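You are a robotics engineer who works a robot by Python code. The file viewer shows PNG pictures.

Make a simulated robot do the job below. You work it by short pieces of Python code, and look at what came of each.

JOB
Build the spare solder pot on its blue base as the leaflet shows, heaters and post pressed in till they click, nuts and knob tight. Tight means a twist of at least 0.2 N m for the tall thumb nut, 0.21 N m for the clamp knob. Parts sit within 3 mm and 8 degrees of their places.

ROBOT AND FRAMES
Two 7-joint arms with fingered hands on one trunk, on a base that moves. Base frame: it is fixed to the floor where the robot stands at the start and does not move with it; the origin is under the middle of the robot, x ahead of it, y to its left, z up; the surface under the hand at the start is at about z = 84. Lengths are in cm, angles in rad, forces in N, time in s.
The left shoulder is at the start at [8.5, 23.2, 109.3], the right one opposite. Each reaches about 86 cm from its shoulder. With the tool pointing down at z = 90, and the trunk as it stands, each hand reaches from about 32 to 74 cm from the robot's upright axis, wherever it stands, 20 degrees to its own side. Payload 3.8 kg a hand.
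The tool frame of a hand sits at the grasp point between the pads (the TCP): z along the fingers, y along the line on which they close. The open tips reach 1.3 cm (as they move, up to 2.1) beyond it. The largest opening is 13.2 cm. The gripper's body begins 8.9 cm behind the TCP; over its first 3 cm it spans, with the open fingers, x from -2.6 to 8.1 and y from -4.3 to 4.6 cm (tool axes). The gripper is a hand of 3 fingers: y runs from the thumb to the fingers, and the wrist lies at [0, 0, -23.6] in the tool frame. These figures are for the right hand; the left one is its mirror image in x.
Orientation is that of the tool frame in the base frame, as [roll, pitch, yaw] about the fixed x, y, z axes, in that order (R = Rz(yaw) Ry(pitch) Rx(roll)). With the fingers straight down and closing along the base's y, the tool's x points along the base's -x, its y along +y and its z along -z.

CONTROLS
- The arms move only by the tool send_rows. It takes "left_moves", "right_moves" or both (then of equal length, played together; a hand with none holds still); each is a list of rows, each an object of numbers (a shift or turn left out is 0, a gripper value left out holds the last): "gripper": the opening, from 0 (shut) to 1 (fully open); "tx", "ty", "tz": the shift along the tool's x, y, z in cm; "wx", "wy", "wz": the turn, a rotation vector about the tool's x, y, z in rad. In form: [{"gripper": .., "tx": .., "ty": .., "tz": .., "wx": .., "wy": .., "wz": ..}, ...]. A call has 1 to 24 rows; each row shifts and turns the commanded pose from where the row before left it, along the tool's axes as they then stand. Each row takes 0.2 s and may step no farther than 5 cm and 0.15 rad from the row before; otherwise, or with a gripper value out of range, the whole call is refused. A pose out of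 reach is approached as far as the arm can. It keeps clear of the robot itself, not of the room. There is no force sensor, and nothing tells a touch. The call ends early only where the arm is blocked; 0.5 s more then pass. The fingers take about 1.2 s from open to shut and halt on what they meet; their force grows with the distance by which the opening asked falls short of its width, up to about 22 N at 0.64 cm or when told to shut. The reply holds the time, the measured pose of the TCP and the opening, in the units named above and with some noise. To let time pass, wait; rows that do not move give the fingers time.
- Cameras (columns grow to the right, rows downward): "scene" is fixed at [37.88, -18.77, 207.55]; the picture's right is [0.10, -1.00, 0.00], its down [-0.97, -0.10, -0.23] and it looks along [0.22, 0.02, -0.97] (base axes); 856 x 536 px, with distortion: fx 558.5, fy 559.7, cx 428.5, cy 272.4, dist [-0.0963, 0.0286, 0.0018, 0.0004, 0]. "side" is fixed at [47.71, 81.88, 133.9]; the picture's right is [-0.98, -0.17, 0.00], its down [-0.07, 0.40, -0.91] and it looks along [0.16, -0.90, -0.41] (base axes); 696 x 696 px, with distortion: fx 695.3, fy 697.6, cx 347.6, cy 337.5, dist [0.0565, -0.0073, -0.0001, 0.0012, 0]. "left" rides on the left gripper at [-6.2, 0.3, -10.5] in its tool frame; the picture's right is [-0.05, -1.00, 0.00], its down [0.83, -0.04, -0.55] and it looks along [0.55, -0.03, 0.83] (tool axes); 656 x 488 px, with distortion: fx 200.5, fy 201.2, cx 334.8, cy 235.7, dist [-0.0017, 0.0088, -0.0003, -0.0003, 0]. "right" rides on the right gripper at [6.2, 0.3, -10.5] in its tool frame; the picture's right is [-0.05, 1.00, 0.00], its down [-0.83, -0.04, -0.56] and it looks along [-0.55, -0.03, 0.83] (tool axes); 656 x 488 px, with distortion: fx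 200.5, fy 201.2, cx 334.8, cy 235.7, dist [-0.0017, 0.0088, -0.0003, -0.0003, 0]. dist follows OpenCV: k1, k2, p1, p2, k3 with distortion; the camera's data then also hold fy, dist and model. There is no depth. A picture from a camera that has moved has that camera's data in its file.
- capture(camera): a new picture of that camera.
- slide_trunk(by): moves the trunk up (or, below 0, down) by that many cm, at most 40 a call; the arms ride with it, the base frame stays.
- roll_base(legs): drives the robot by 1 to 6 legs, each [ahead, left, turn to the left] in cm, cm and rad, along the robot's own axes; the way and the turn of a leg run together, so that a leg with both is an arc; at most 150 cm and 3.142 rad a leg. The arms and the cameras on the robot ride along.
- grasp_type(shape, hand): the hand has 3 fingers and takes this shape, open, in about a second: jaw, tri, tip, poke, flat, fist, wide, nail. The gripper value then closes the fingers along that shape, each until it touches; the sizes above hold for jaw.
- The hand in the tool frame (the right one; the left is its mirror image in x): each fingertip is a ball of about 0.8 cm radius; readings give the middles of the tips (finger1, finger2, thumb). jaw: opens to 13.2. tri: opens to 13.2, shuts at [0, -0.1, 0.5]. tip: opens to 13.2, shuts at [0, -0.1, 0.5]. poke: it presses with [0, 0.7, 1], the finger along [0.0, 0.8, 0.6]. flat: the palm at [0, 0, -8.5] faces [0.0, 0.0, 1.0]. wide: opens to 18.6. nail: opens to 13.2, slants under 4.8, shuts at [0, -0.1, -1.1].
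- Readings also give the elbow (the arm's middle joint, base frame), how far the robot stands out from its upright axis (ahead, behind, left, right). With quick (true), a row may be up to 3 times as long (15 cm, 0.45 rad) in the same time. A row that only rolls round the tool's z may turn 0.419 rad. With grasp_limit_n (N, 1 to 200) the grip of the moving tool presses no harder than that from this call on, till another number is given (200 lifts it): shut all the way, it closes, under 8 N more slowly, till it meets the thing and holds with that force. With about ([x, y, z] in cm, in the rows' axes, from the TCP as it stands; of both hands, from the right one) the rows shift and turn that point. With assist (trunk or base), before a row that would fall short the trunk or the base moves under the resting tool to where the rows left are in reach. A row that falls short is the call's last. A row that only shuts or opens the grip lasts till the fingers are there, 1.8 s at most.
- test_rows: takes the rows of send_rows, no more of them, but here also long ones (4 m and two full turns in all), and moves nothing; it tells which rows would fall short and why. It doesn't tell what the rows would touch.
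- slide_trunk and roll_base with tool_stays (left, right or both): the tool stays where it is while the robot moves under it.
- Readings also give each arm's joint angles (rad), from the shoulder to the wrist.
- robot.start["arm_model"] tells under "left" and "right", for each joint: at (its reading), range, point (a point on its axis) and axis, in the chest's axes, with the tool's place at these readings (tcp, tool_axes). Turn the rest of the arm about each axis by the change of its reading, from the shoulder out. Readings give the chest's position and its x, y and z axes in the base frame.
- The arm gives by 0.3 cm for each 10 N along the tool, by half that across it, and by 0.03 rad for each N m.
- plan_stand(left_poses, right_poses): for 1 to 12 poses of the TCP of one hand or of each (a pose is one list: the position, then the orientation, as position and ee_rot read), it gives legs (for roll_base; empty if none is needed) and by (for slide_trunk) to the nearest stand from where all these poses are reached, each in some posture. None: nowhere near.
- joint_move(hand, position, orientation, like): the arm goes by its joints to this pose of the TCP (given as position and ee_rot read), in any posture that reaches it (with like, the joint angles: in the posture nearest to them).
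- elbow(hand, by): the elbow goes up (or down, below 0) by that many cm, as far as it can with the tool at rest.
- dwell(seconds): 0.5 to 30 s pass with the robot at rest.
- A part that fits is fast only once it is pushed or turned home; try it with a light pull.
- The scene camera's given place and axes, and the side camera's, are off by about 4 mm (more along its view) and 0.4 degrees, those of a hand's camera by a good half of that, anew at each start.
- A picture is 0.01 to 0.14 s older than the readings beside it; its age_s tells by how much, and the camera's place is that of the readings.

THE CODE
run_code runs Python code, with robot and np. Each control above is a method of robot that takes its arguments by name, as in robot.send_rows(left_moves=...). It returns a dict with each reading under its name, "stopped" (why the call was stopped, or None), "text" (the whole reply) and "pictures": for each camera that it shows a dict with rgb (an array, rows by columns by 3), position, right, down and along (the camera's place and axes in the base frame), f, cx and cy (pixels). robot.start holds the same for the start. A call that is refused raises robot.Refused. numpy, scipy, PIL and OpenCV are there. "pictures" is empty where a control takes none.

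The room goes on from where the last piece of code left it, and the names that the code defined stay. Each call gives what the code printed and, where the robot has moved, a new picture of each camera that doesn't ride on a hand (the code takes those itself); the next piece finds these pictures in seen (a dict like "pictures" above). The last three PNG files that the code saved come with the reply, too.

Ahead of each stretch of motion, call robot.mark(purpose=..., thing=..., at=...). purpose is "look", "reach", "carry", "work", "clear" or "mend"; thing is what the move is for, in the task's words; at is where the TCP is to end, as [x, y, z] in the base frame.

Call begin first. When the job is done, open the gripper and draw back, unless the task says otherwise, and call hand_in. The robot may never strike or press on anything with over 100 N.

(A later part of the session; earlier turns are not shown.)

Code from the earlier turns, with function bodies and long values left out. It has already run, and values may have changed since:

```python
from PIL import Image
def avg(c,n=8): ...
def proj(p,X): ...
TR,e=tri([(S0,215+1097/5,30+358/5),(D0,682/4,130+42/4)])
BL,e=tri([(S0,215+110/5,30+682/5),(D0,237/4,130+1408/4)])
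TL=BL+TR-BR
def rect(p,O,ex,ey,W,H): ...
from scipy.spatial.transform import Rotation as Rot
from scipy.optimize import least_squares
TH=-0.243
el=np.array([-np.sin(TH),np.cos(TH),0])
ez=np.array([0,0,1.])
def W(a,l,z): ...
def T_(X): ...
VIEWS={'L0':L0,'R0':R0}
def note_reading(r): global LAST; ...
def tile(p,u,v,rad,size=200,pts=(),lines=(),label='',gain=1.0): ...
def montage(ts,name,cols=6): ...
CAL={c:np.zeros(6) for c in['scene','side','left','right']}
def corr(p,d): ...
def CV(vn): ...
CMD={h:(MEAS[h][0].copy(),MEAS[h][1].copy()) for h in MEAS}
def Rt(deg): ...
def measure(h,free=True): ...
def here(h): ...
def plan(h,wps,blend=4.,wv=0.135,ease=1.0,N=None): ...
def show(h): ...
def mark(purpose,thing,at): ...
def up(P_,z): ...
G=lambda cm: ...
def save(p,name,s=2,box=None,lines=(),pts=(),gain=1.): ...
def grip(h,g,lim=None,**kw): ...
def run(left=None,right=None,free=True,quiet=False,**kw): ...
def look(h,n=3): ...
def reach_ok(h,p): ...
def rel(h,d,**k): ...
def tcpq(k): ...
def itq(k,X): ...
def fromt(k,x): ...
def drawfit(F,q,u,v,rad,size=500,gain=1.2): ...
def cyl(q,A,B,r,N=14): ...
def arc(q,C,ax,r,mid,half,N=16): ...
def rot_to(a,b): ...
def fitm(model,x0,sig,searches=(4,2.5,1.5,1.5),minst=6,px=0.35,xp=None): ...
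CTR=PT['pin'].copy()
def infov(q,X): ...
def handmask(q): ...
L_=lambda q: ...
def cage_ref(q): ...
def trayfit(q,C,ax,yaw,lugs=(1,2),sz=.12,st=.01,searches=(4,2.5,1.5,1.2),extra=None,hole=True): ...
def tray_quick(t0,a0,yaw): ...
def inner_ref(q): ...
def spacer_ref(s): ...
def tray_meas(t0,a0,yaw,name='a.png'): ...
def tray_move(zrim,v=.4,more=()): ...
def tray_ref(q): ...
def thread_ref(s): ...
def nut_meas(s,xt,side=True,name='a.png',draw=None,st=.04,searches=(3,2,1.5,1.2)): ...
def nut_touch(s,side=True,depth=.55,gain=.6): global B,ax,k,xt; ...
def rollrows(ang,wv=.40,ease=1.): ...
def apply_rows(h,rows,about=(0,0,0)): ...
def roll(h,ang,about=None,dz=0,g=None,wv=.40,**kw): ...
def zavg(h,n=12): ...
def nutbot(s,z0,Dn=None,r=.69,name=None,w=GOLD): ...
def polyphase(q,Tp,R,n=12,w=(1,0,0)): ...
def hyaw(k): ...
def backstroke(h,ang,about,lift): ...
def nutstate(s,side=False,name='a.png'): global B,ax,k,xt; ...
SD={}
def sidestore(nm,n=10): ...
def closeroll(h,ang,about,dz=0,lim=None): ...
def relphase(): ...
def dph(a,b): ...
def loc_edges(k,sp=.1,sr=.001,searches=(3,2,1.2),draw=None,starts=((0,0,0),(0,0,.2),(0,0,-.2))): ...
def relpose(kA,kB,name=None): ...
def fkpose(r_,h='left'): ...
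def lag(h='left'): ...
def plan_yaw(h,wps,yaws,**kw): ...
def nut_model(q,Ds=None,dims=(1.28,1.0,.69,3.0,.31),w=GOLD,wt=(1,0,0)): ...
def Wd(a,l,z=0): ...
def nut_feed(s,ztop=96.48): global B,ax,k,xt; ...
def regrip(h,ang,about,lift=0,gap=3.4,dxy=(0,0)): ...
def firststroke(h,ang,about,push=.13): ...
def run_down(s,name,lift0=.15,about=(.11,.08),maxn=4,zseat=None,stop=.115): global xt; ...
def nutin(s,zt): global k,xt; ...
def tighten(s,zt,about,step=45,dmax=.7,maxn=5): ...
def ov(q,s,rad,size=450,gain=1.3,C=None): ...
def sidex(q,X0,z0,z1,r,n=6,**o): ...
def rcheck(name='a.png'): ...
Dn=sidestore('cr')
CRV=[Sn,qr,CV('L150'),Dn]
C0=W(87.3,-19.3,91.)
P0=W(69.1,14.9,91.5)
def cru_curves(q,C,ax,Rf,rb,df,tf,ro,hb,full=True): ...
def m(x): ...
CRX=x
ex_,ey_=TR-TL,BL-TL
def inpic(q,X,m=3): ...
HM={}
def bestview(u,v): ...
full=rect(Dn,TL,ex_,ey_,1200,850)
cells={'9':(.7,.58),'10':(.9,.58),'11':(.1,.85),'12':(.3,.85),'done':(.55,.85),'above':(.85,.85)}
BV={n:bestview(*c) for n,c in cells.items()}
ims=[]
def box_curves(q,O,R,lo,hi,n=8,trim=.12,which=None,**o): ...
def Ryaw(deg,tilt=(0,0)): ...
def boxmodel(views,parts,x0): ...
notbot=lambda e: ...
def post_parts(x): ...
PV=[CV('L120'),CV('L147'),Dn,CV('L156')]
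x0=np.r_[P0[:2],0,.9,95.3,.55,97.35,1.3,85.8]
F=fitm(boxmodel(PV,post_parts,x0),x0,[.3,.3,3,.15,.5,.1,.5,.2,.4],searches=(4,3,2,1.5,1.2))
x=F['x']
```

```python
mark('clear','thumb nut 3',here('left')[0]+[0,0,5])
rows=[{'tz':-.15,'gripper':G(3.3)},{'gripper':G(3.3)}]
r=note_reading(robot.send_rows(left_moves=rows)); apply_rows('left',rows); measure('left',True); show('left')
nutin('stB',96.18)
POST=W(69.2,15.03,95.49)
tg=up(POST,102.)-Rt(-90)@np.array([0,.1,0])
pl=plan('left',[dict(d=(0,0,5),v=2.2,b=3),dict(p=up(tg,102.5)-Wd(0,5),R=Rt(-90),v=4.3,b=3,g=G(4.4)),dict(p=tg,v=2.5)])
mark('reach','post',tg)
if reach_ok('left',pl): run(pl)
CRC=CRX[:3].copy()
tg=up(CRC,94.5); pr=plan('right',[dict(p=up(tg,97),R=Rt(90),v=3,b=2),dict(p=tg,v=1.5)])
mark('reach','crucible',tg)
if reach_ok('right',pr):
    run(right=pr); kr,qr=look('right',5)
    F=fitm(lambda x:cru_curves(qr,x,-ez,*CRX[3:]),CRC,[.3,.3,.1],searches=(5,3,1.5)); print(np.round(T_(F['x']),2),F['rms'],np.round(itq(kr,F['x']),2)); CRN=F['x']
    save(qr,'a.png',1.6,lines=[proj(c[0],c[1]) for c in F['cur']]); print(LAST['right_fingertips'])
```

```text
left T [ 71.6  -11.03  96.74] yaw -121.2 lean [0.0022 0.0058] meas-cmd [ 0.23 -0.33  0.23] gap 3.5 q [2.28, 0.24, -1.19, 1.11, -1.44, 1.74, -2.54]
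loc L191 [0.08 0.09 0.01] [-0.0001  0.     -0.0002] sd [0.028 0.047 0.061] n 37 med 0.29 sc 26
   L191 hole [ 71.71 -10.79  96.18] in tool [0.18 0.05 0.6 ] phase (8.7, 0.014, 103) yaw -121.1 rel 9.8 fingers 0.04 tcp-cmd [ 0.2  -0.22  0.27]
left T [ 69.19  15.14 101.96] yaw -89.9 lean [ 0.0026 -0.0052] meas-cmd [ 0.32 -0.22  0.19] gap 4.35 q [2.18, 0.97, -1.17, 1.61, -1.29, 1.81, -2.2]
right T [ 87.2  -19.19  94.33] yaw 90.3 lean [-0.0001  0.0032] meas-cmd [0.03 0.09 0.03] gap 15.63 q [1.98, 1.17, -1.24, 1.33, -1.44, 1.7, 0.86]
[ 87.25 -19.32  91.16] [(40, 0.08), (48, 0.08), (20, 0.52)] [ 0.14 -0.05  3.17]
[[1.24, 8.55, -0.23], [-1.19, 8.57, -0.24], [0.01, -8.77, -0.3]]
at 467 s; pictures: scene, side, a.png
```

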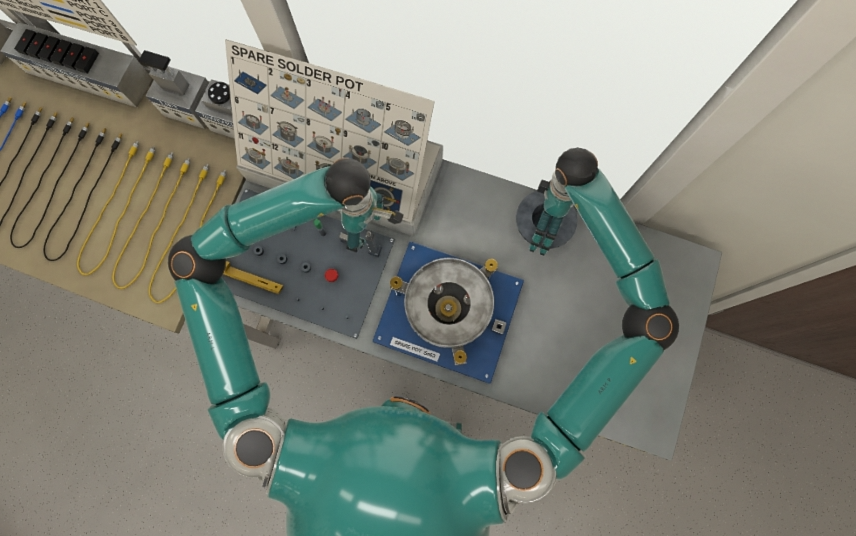

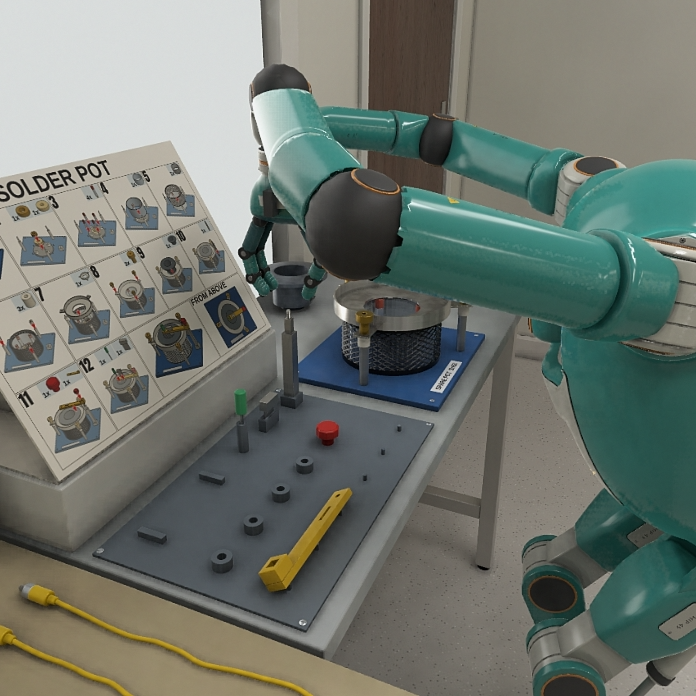

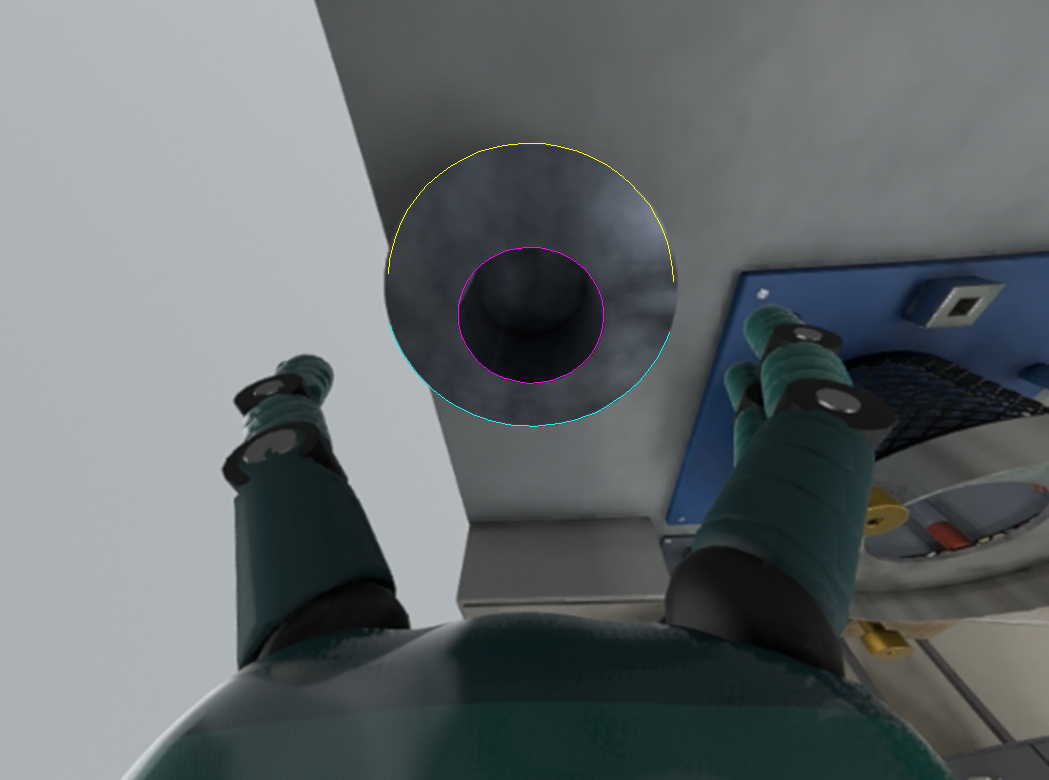

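```python
T0_=np.array([0,-.08,-.42]); tgt=CRN-Rt(90)@T0_
mark('reach','crucible',tgt)
run(right=plan('right',[dict(d=tgt-tcpq(kr)[0],R=Rt(90),v=1.2,g=14.8/18.6)],ease=.5),free=False)
kr,qr=look('right',5)
F=fitm(lambda x:cru_curves(qr,x,-ez,*CRX[3:])[:2],CRN,[.3,.3,.2],searches=(5,3,1.5)); t=itq(kr,F['x']); print(np.round(T_(F['x']),2),F['rms'],np.round(t,2),LAST['right_fingertips'])
if np.linalg.norm(t[:2]-T0_[:2])<.25 and abs(t[2]-T0_[2])<.17:
    grip('right',0,lim=20); kr,qr=look('right',5)
    F=fitm(lambda x:cru_curves(qr,x[:3],np.r_[x[3:5],-1]/np.linalg.norm(np.r_[x[3:5],-1]),*CRX[3:])[:2],np.r_[F['x'],0,0],[.3,.3,.2,.03,.03],searches=(4,2.5,1.5)); print(np.round(T_(F['x'][:3]),2),np.round(F['x'][3:],3),F['rms'],np.round(itq(kr,F['x'][:3]),2))
save(qr,'a.png',1.6,lines=[proj(c[0],c[1]) for c in F['cur']])
```

```text
right T [ 87.15 -19.4   90.83] yaw 89.8 lean [-0.0016  0.0043] meas-cmd [ 0.01 -0.    0.12] gap 14.57 q [1.92, 1.18, -1.24, 1.37, -1.46, 1.64, 0.88]
[ 87.31 -19.36  91.17] [(40, 0.14), (49, 0.08)] [-0.05 -0.16 -0.35] [[1.25, 8.09, 0.08], [-1.2, 8.03, 0.09], [-0.05, -8.31, -0.04]]
right gap 12.65 tips [[1.23, 7.08, 0.52], [-1.2, 7.1, 0.44], [0.01, -7.46, 0.31]]
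[ 87.33 -19.33  91.14] [0.002 0.   ] [(35, 0.08), (49, 0.09)] [-0.11 -0.11 -0.27]
at 469 s; pictures: scene, side, a.png
```

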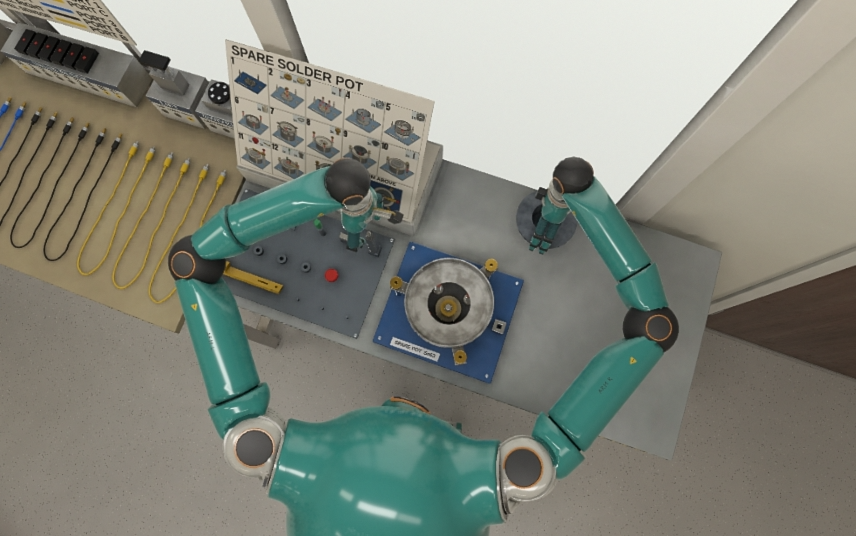

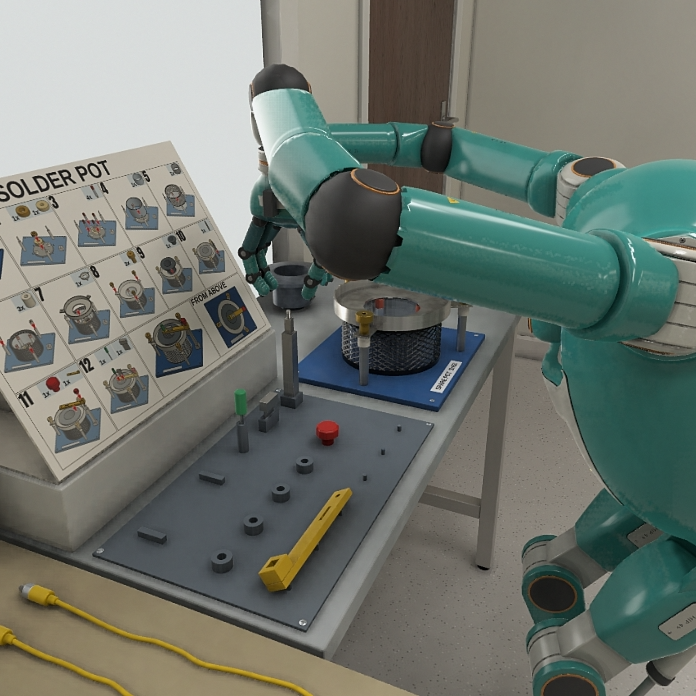

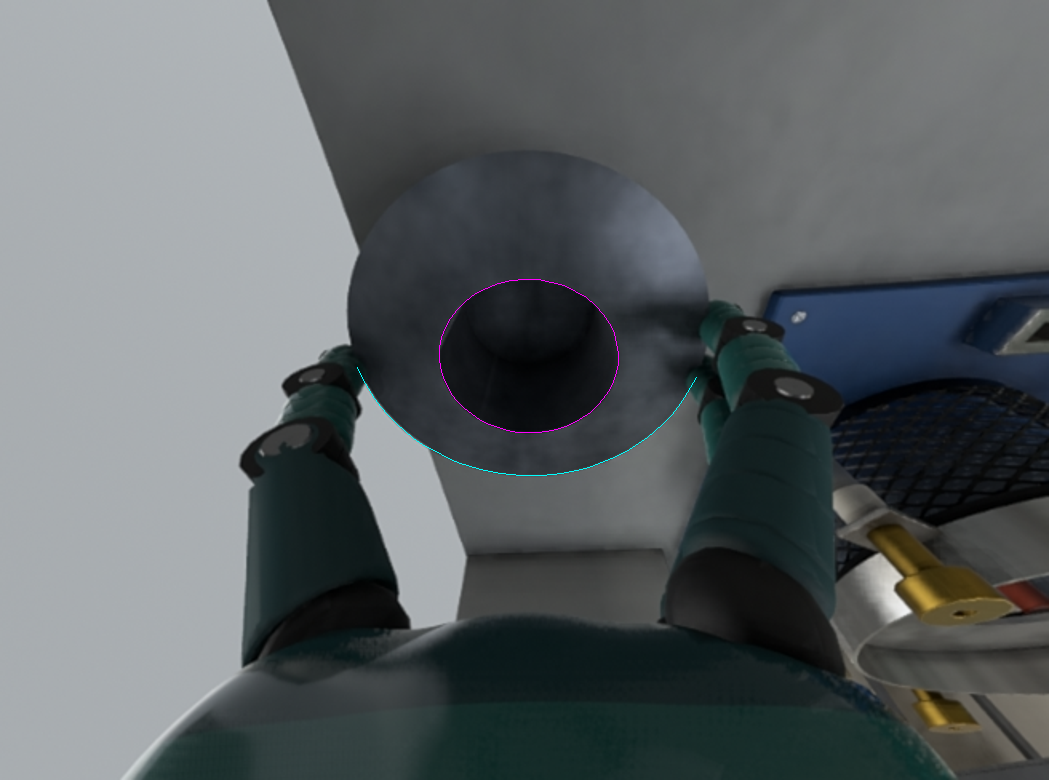

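```python
def cru_meas(xt_,loc=True,name='a.png',st=.03):
    kr,qr=look('right',5)
    if loc: qr=loc_edges(kr)
    a=tcpq(kr)[1]@xt_[1]; un=lambda x:np.r_[x[3:5],-1]/np.linalg.norm(np.r_[x[3:5],-1])
    def m(x):
        C=x[:3]; ax_=un(x); return [(qr,arc(qr,C+CRX[5]*ax_,ax_,CRX[3],0,np.pi,90),dict(minst=3)),(qr,arc(qr,C,ax_,CRX[4],0,np.pi,50),dict(minst=3))]
    F=fitm(m,np.r_[fromt(kr,xt_[0]),a[:2]/-a[2]],[.3,.3,.2,st,st],searches=(5,3,1.5)); x=F['x']
    print(kr,'top',np.round(T_(x[:3]),2),'tilt',np.round(T_(un(x))[:2],3),'in tool',np.round(itq(kr,x[:3]),2),'tcp-cmd',np.round(T_(tcpq(kr)[0]-CMD['right'][0]),2),F['rms'],LAST['right_fingertips'])
    save(qr,name,1.6,lines=[proj(c[0],c[1]) for c in F['cur']]); return kr,x[:3],un(x),(itq(kr,x[:3]),tcpq(kr)[1].T@un(x))
tgC=up(CTR,103.)-Rt(90)@np.array([-.11,-.11,0])
mark('carry','crucible',tgC)
run(right=rel('right',(0,0,2.2),v=.8),free=False)
kr,Cc,axc,xc=cru_meas((np.array([-.11,-.11,-.27]),np.array([0,0,1.])),loc=False)
```

```text
right T [ 87.13 -19.23  92.99] yaw 89.8 lean [0.0013 0.0046] meas-cmd [-0.01  0.18  0.08] gap 6.04 q [1.95, 1.18, -1.23, 1.35, -1.45, 1.68, 0.88]
R195 top [ 87.24 -19.24  93.37] tilt [-0.01   0.045] in tool [-0.15 -0.03 -0.38] tcp-cmd [0.07 0.02 0.08] [(5, 0.19), (6, 0.26)] [[1.19, 4.14, 0.78], [-1.24, 4.19, 0.76], [0.01, -3.76, 0.66]]
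at 471 s; pictures: scene, side, a.png
```

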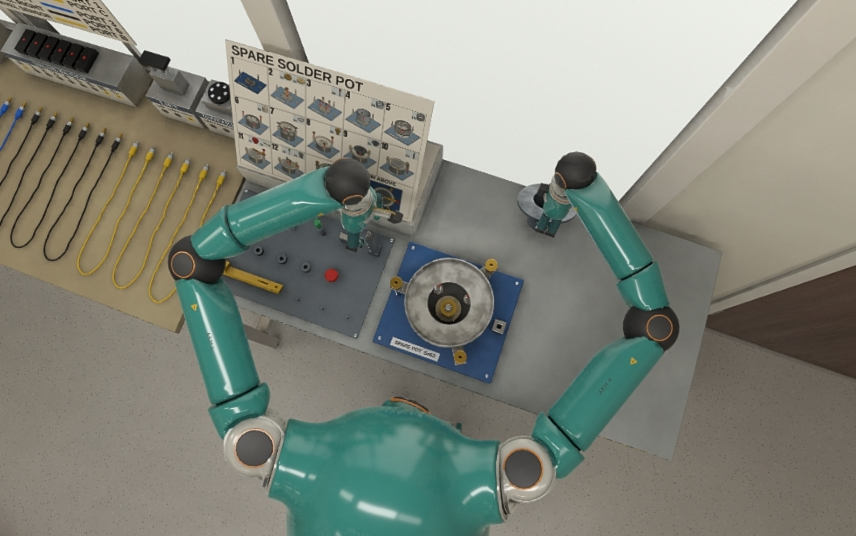

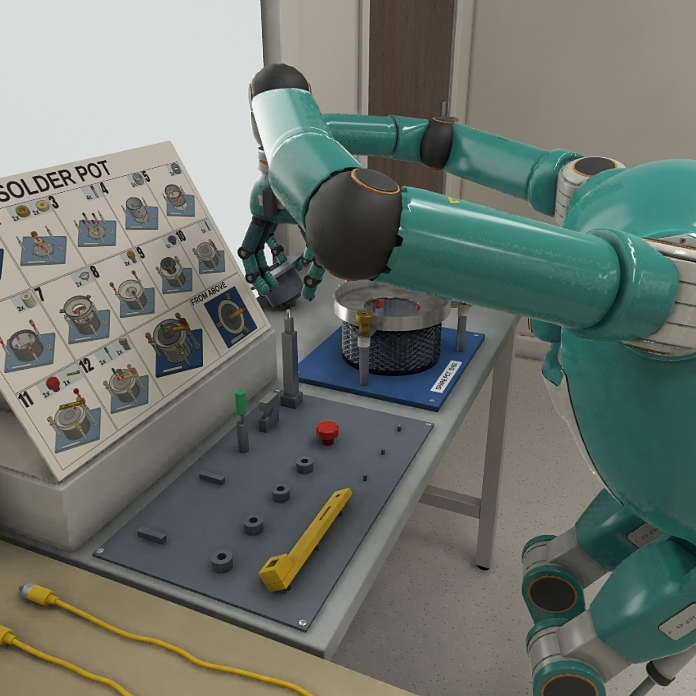

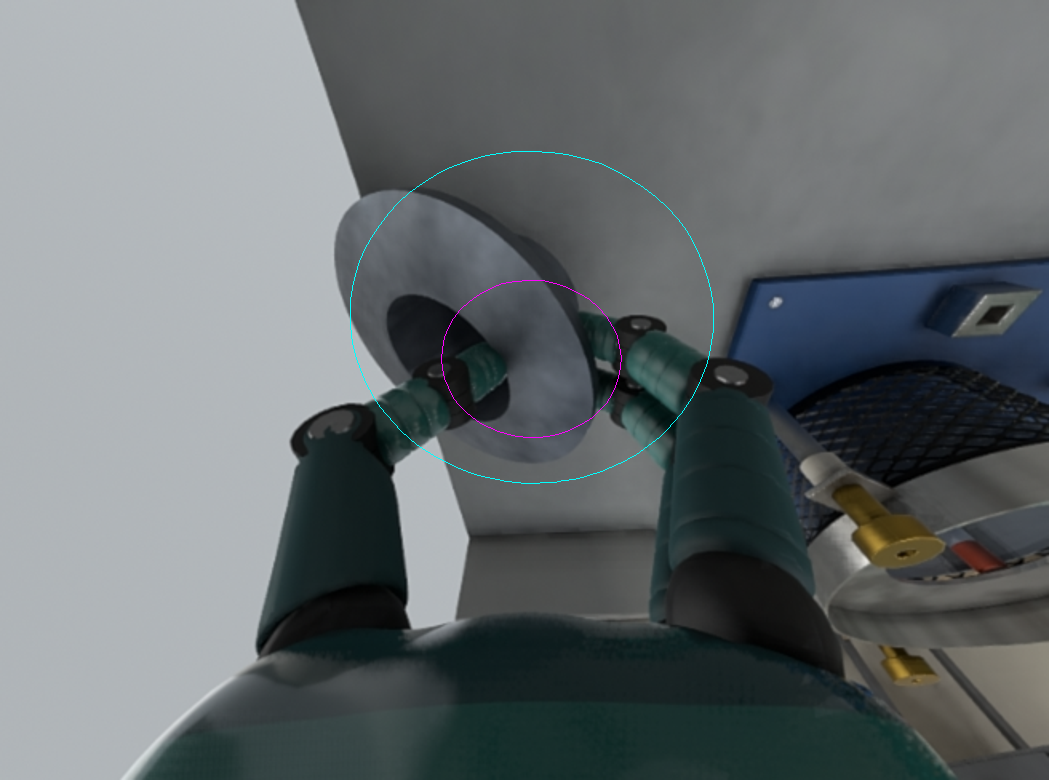

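```python
kr,qr=look('right',5); Sn=corr(avg('scene',5),CAL['scene']); Dn=corr(avg('side',5),CAL['side']); kl,ql=look('left',5)
save(qr,'a.png',1.6)
montage([tile(Sn,*proj(Sn,CRC),55,450,gain=1.3),tile(Dn,*proj(Dn,CRC),60,450,gain=1.3),tile(ql,*proj(ql,CRC),80,450,gain=1.3)],'b.png',3)
t_=robot.test_rows(right_moves=[{'tz':0}]); print(t_['text']); print(t_.keys())
```

```text
every row is in reach
right fingertips at the last pose, as now bent (base frame): [[77.9, -40.5, 92.9], [78.3, -38.1, 92.8], [81.6, -40.2, 93.0]]
dict_keys(['stopped', 'text', 'every row is in reach', 'right fingertips at the last pose, as now bent (base frame)', 'pictures'])
at 471 s; pictures: scene, side, a.png, b.png
```

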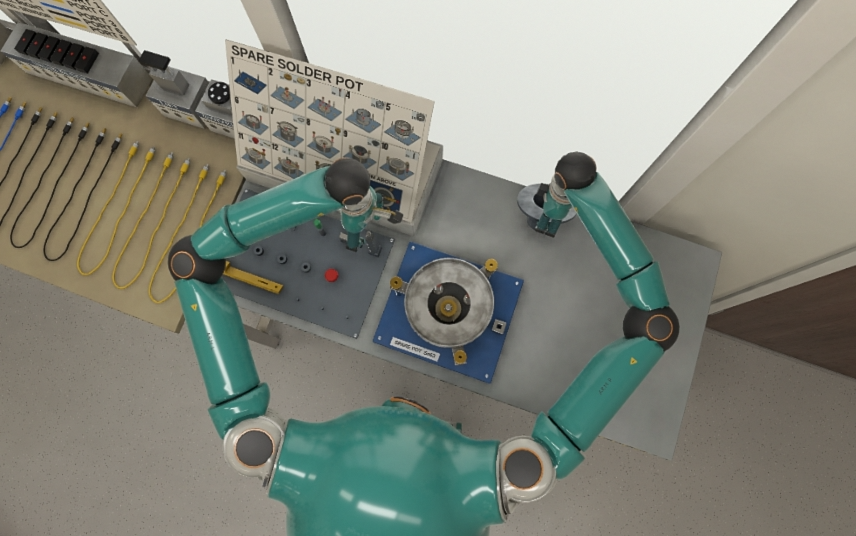

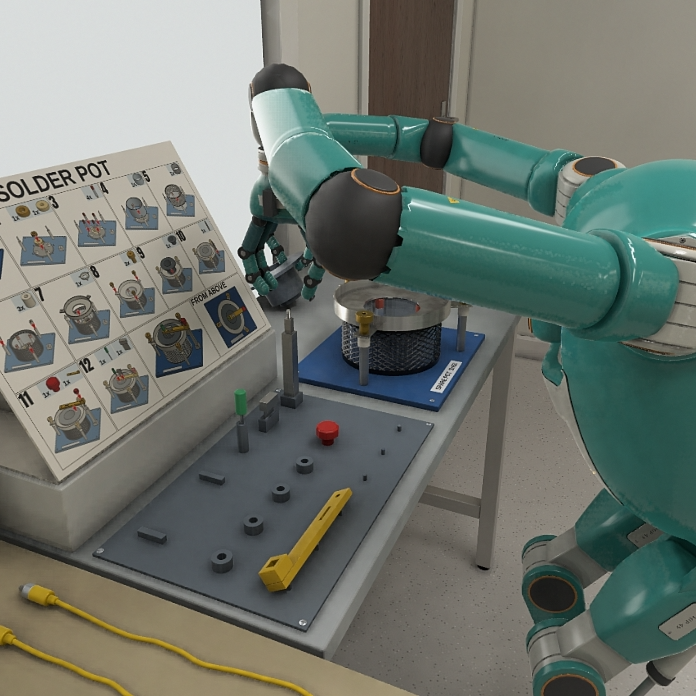

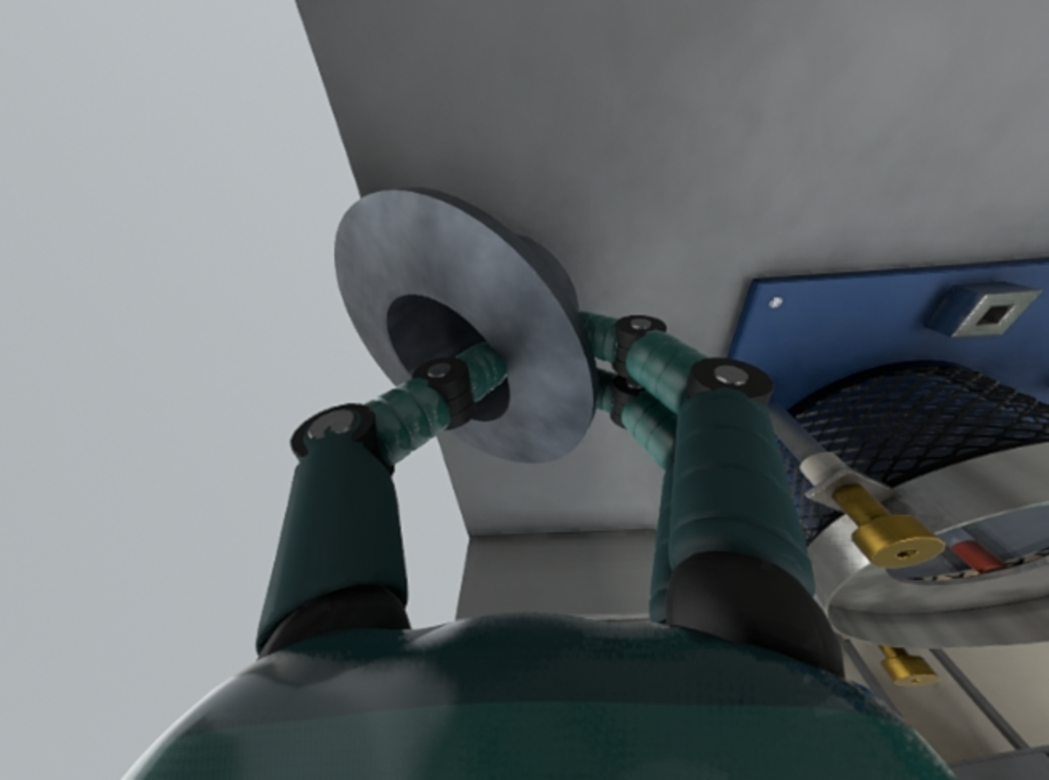

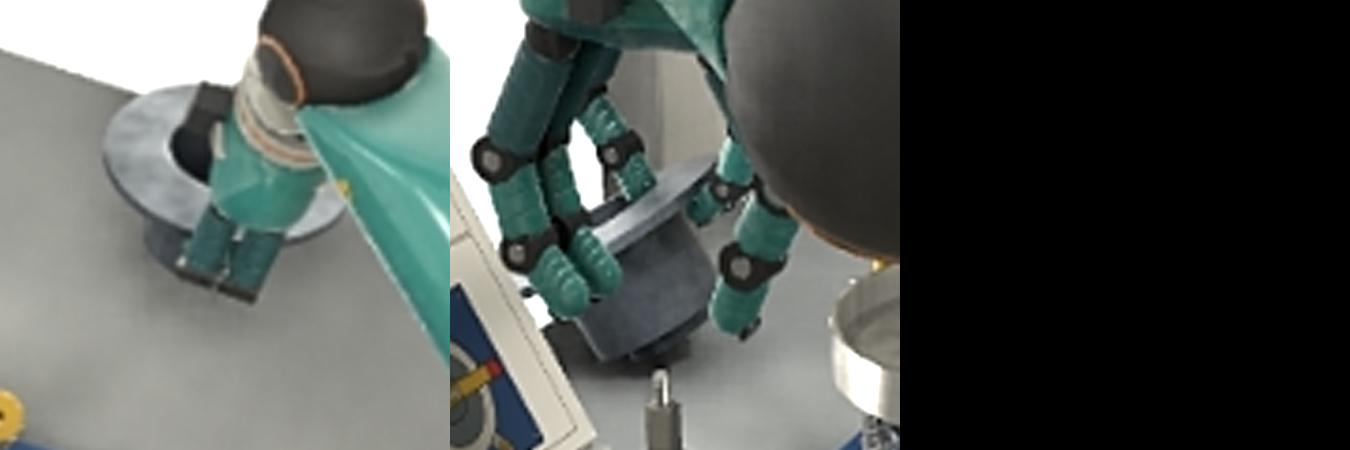

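```python
Dn=sidestore('tilt',12)
def cm(views):
    def m(x):
        a=np.r_[x[3:5],-1]; a/=np.linalg.norm(a); C=x[:3]; c=[]
        for q,what in views:
            if 'top' in what: c+=[(q,arc(q,C+CRX[5]*a,a,CRX[3],0,np.pi,90),dict(minst=4)),(q,arc(q,C,a,CRX[4],0,np.pi,50),dict(minst=4))]
            if 'body' in what: c+=[(q,l,dict(minst=4)) for l in cyl(q,C+3*a,C+6.1*a,3.75,6)]
        return c
    return m
a0=Wd(-np.sin(.6),0,-np.cos(.6)); piv=W(87.27+3.7,-19.3,84); C_=piv+Rot.from_rotvec(el*.6).apply(Wd(-3.7,0,6.5))
pts=np.array([[335,250],[395,191],[480,207],[530,462],[596,400],[390,390]])/1.6; bpts=np.array([[388,322],[410,294],[490,422],[430,385]])/1.6
def res(x):
    a=np.r_[x[3:5],-1]; a/=np.linalg.norm(a); o=[]
    for P2,C,r_ in((pts,x[:3]+CRX[5]*a,CRX[3]),(bpts,x[:3],CRX[4])):
        uv=proj(qr,arc(qr,C,a,r_,0,np.pi,600)); o+=[np.linalg.norm(uv-p,axis=1).min() for p in P2]
    return np.array(o)
s=least_squares(res,np.r_[C_,a0[:2]/-a0[2]],loss='soft_l1',diff_step=1e-3); x0=s.x; print(np.round(s.fun,1))
F=fitm(cm([(qr,'top'),(Sn,'top'),(Dn,'body')]),x0,[.5,.5,.5,.1,.1],searches=(6,4,2.5,1.5)); x=F['x']; a=np.r_[x[3:5],-1]; a/=np.linalg.norm(a); CT,AT=x[:3],a
print(np.round(T_(CT),2),np.round(T_(a),3),np.degrees(np.arccos(-a[2])),F['rms'])
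for hb,r_ in((6.4,3.75),(6.4,2.3),(7.1,2.3),(7.1,1.5)):
    X=arc(qr,CT+hb*a,a,r_,0,np.pi,200); i=X[:,2].argmin(); print(hb,r_,np.round(T_(X[i]),2))
L=[proj(Dn,arc(Dn,CT+hb*a,a,r_,0,np.pi,60)) for hb,r_ in((6.4,3.75),(CRX[5]+CRX[6],6.8))]
montage([drawfit(F,qr,*proj(qr,CT),110,600,gain=1.6),tile(Dn,*proj(Dn,CT+5*a),32,600,gain=1.7),tile(Dn,*proj(Dn,CT+5*a),32,600,gain=1.7,lines=L),tile(SD['cr'],*proj(Dn,CT+5*a),32,600,gain=1.7)],'a.png',2)
```

```text
[0.6 0.9 0.7 0.3 1.7 0.1 0.3 0.2 1.6 6. ]
[ 91.16 -18.44  91.4 ] [-0.49  -0.112 -0.865] 30.155090924064922 [(74, 0.07), (36, 0.26), (59, 0.31), (28, 0.41), (4, 0.85), (4, 0.57)]
6.4 3.75 [ 91.19 -18.45  83.99]
6.4 2.3 [ 89.97 -18.72  84.72]
7.1 2.3 [ 89.63 -18.8   84.11]
7.1 1.5 [ 88.95 -18.95  84.51]
at 471 s; pictures: a.png
```

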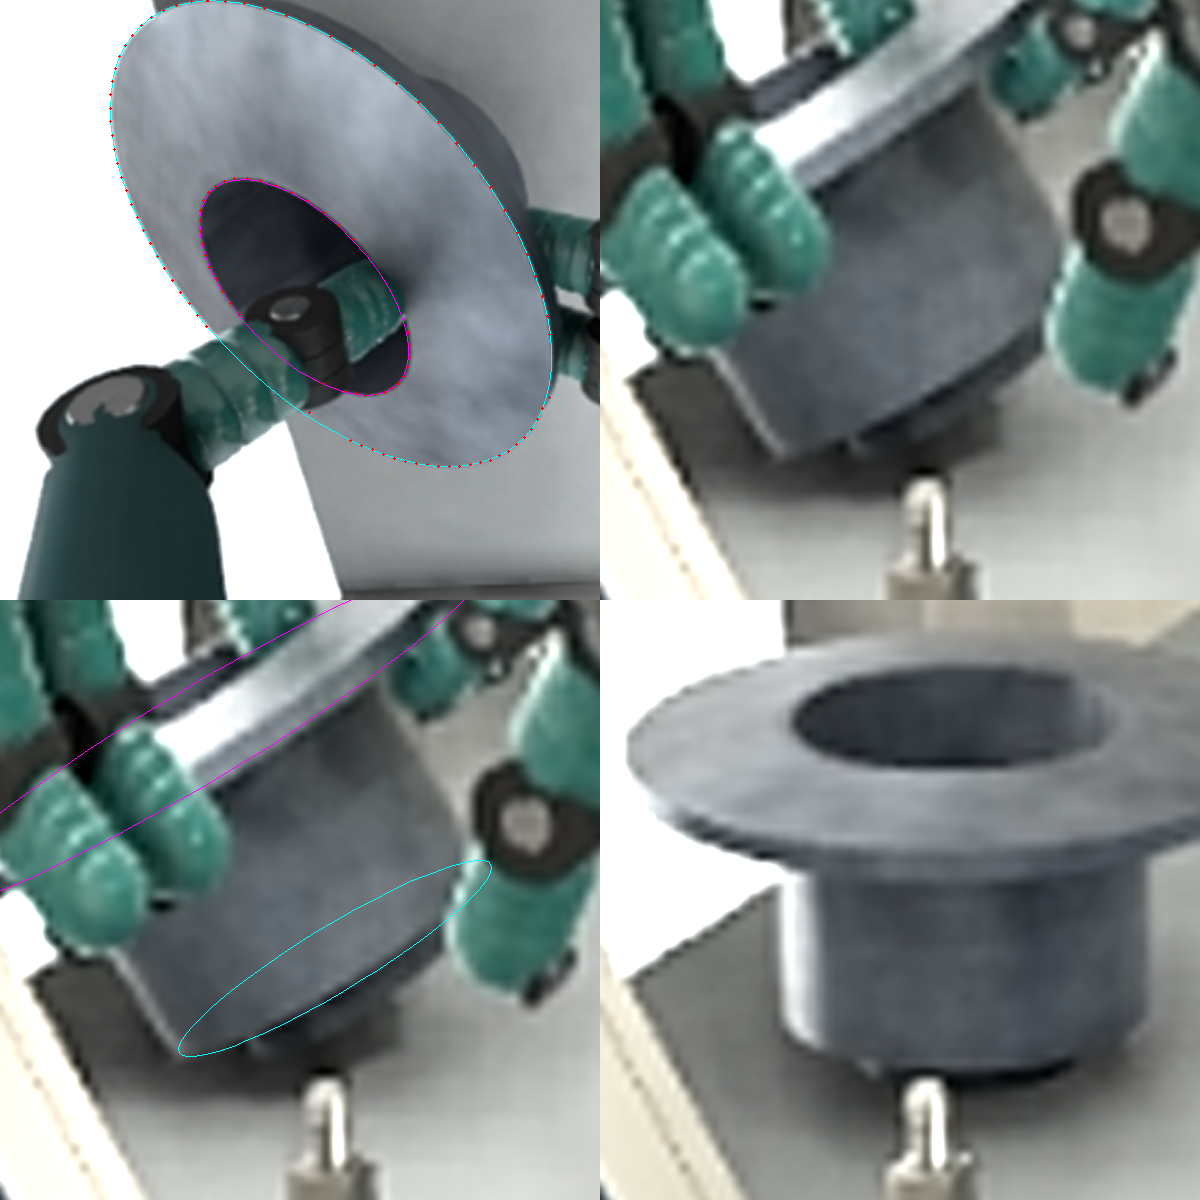

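```python
dirT=-AT*[1,1,0]; dirT/=np.linalg.norm(dirT)
piv=up(CT+7.1*AT+2.4*(dirT*np.cos(np.arccos(-AT[2]))-ez*np.sin(np.arccos(-AT[2]))),84.05); print(np.round(T_(piv),2))
rv=Rot.from_matrix(rot_to(AT,-ez)).as_rotvec()*.92
P0c,R0c=CMD['right']; off=tcpq(kr)[0]-P0c
N=9; kk=np.arange(N)+.5; sp=np.minimum(1,np.minimum(kk,N-kk)/2); u=np.cumsum(sp)/sp.sum()
pr=[(piv+Rot.from_rotvec(rv*t).apply(P0c+off-piv)-off,Rot.from_rotvec(rv*t).as_matrix()@R0c,None) for t in u]
pr[0]=(pr[0][0],pr[0][1],2.2/18.6)
mark('mend','crucible: stand it back upright',pr[-1][0])
print(np.round(T_(pr[-1][0]),2))
if reach_ok('right',pr):
    Q=Rot.from_rotvec(rv).as_matrix(); run(right=pr,free=False); print(LAST['right_fingertips'])
    kr,qr=look('right',5); Sn=corr(avg('scene',5),CAL['scene']); Dn=corr(avg('side',5),CAL['side'])
    a=Q@AT; x0=np.r_[piv+Q@(CT-piv),a[:2]/-a[2]]
    F=fitm(cm([(qr,'top')]),x0,[.5,.5,.5,.1,.1],searches=(8,5,2.5,1.5)); x=F['x']; a=np.r_[x[3:5],-1]; a/=np.linalg.norm(a)
    print(np.round(T_(x[:3]),2),np.round(T_(a),3),F['rms']); save(qr,'a.png',1.6,lines=[proj(c[0],c[1]) for c in F['cur']])
    montage([tile(Sn,*proj(Sn,CRC),55,450,gain=1.3),tile(Dn,*proj(Dn,CRC),60,450,gain=1.3)],'b.png')
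```

```text
[ 89.71 -18.77  84.05]
[ 83.37 -20.27  90.68]
right T [ 83.42 -20.12  90.76] yaw 89.8 lean [0.4526 0.1046] meas-cmd [0.04 0.14 0.08] gap 2.26 q [1.81, 1.52, -1.24, 2.07, -1.84, 1.25, 1.31]
[[1.21, 1.92, 0.43], [-1.15, 2.25, 0.5], [0.02, -2.09, 0.39]]
[ 87.04 -19.25  91.32] [-0.034  0.012 -0.999] [(79, 0.09), (41, 0.28)]
at 473 s; pictures: scene, side, a.png, b.png
```

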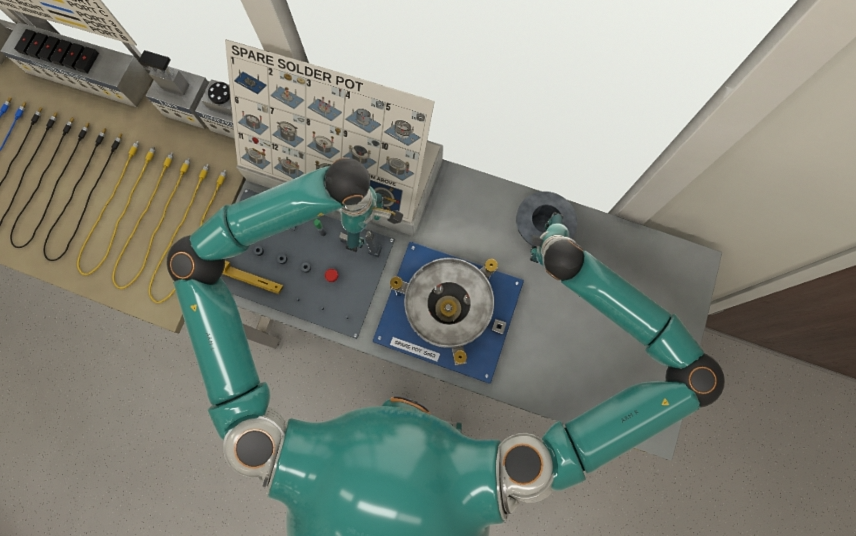

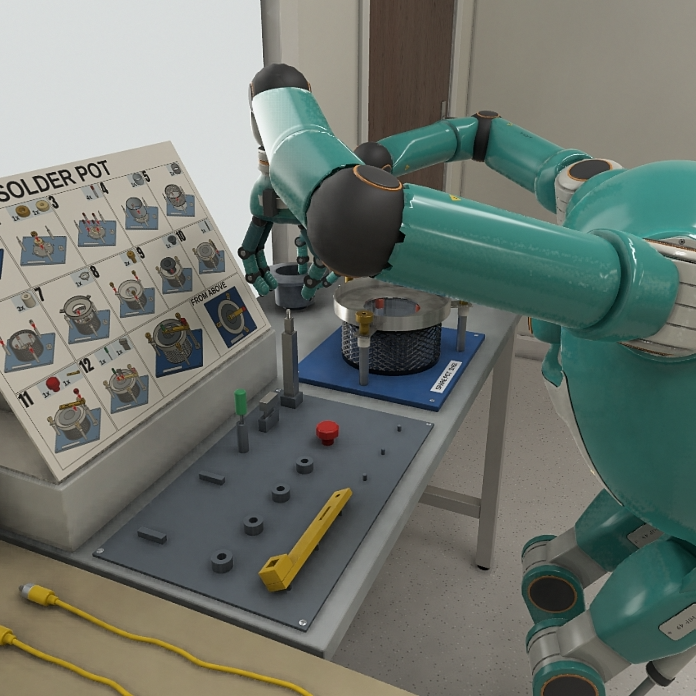

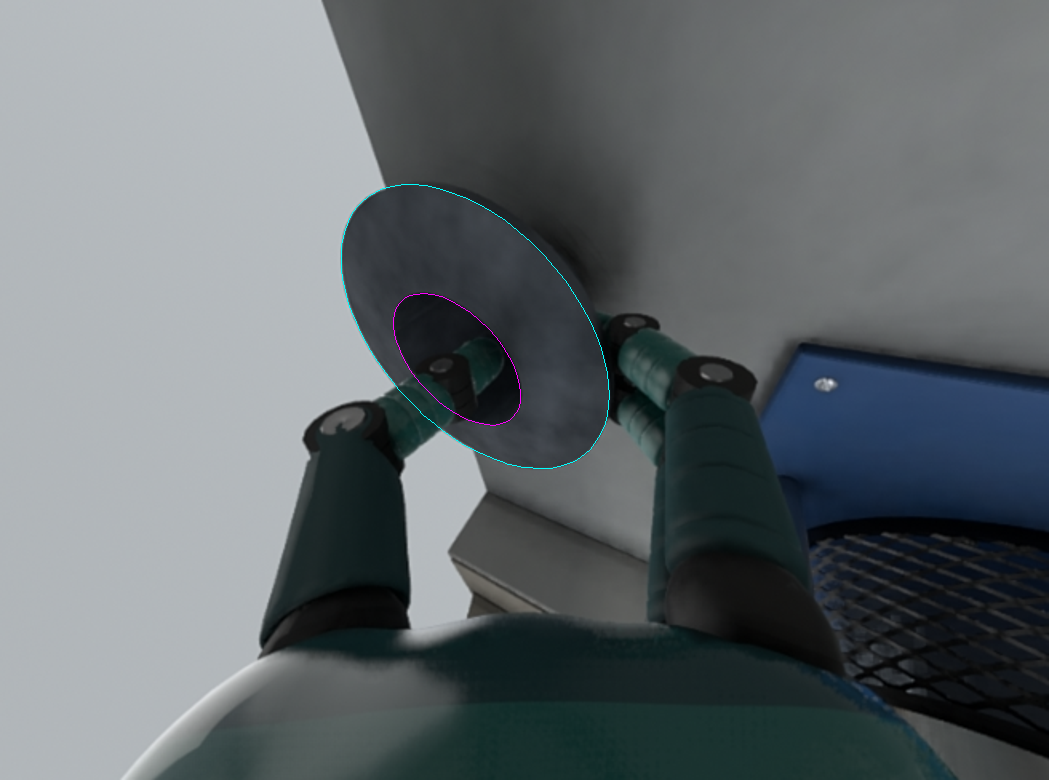

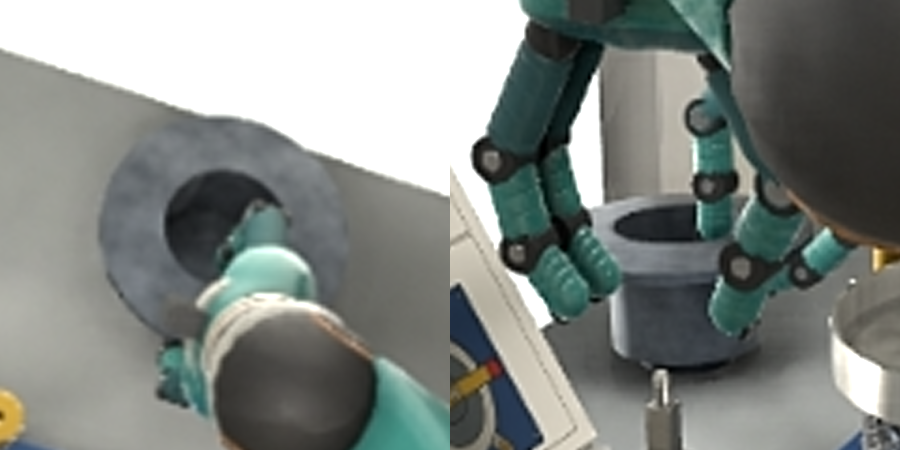

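```python
mark('mend','crucible: let go and grip anew',up(CRC,93.3))
grip('right',15.4/18.6)
tg=up(x[:3],93.3); pr=plan('right',[dict(p=tg,R=Rt(90),v=1.5)],wv=.1)
if reach_ok('right',pr):
    run(right=pr); kr,qr=look('right',5); Sn=corr(avg('scene',5),CAL['scene'])
    F=fitm(cm([(qr,'top')]),np.r_[up(x[:3],91.11),0,0],[.5,.5,.2,.02,.02],searches=(8,5,2.5,1.5)); x=F['x']; CRN=x[:3]
    print(np.round(T_(x[:3]),2),np.round(x[3:],3),F['rms'],np.round(itq(kr,CRN),2),LAST['right_fingertips']); save(qr,'a.png',1.6,lines=[proj(c[0],c[1]) for c in F['cur']])
```

```text
right gap 15.16 tips [[1.21, 8.5, -0.19], [-1.21, 8.48, -0.1], [0.02, -8.59, -0.23]]
right T [ 87.   -19.35  93.39] yaw 90.0 lean [-0.0007  0.0038] meas-cmd [-0.01 -0.01  0.13] gap 15.18 q [1.96, 1.18, -1.25, 1.36, -1.44, 1.68, 0.88]
[ 86.7  -19.24  91.2 ] [0.003 0.003] [(85, 0.07), (50, 0.2)] [-0.1   0.29  2.19] [[1.21, 8.5, -0.19], [-1.21, 8.48, -0.1], [0.02, -8.59, -0.23]]
at 477 s; pictures: scene, side, a.png
```

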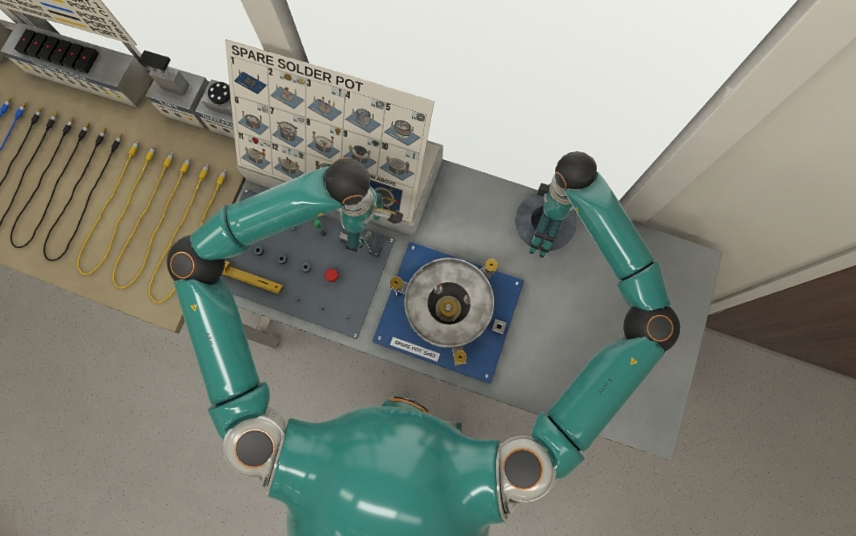

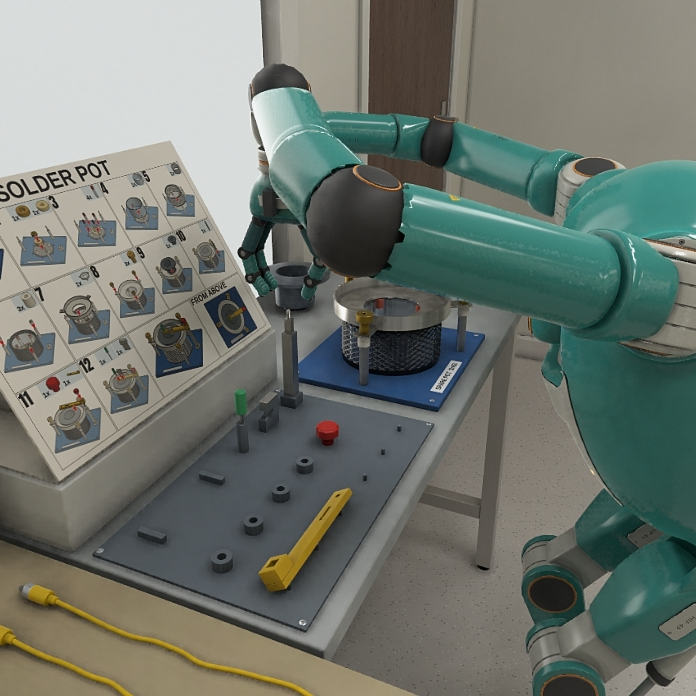

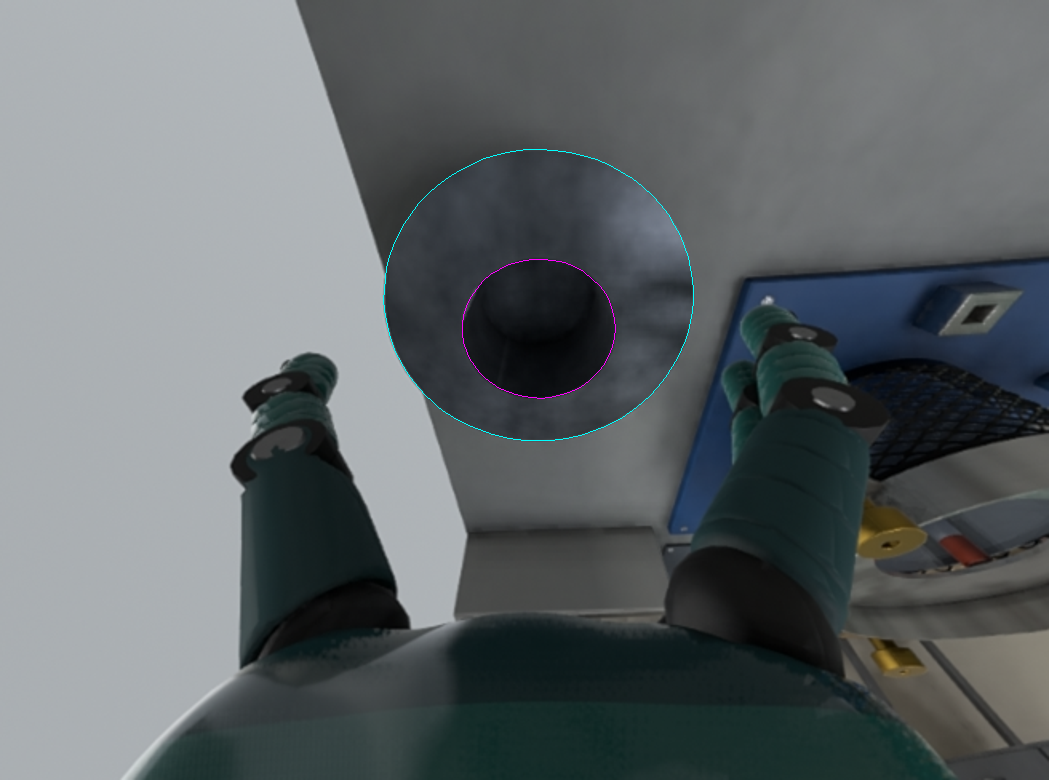

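```python
T0_=np.array([0,-.1,-1.0]); tgt=CRN-Rt(90)@T0_
mark('reach','crucible',tgt)
run(right=plan('right',[dict(d=(tgt-tcpq(kr)[0])*[1,1,.3],R=Rt(90),v=1.,b=.5),dict(d=(tgt-tcpq(kr)[0])*[0,0,.7],v=1.)],ease=.5),free=False)
kr,Cc,axc,xc=cru_meas((T0_,np.array([0,0,1.])),loc=False,st=.005)
if np.linalg.norm(xc[0][:2]-T0_[:2])<.2 and abs(xc[0][2]-T0_[2])<.13:
    grip('right',12.65/18.6,lim=12); kr,Cc,axc,xc=cru_meas(xc,loc=False)
```

```text
right T [ 86.63 -19.19  90.29] yaw 90.0 lean [ 0.0055 -0.0055] meas-cmd [0.02 0.04 0.21] gap 15.18 q [1.91, 1.19, -1.26, 1.41, -1.47, 1.63, 0.91]
R200 top [ 86.71 -19.23  91.22] tilt [0.002 0.002] in tool [ 0.04 -0.08 -0.93] tcp-cmd [0.02 0.04 0.21] [(84, 0.08), (50, 0.24)] [[1.21, 8.5, -0.19], [-1.21, 8.48, -0.1], [0.02, -8.59, -0.23]]
right gap 12.81 tips [[1.16, 7.38, 0.51], [-1.23, 7.34, 0.5], [0.01, -7.46, 0.39]]
R201 top [ 86.77 -19.23  91.22] tilt [0.005 0.005] in tool [ 0.07  0.02 -0.83] tcp-cmd [0.18 0.07 0.31] [(72, 0.09), (49, 0.28)] [[1.16, 7.38, 0.51], [-1.23, 7.34, 0.5], [0.01, -7.46, 0.39]]
at 479 s; pictures: scene, side, a.png
```

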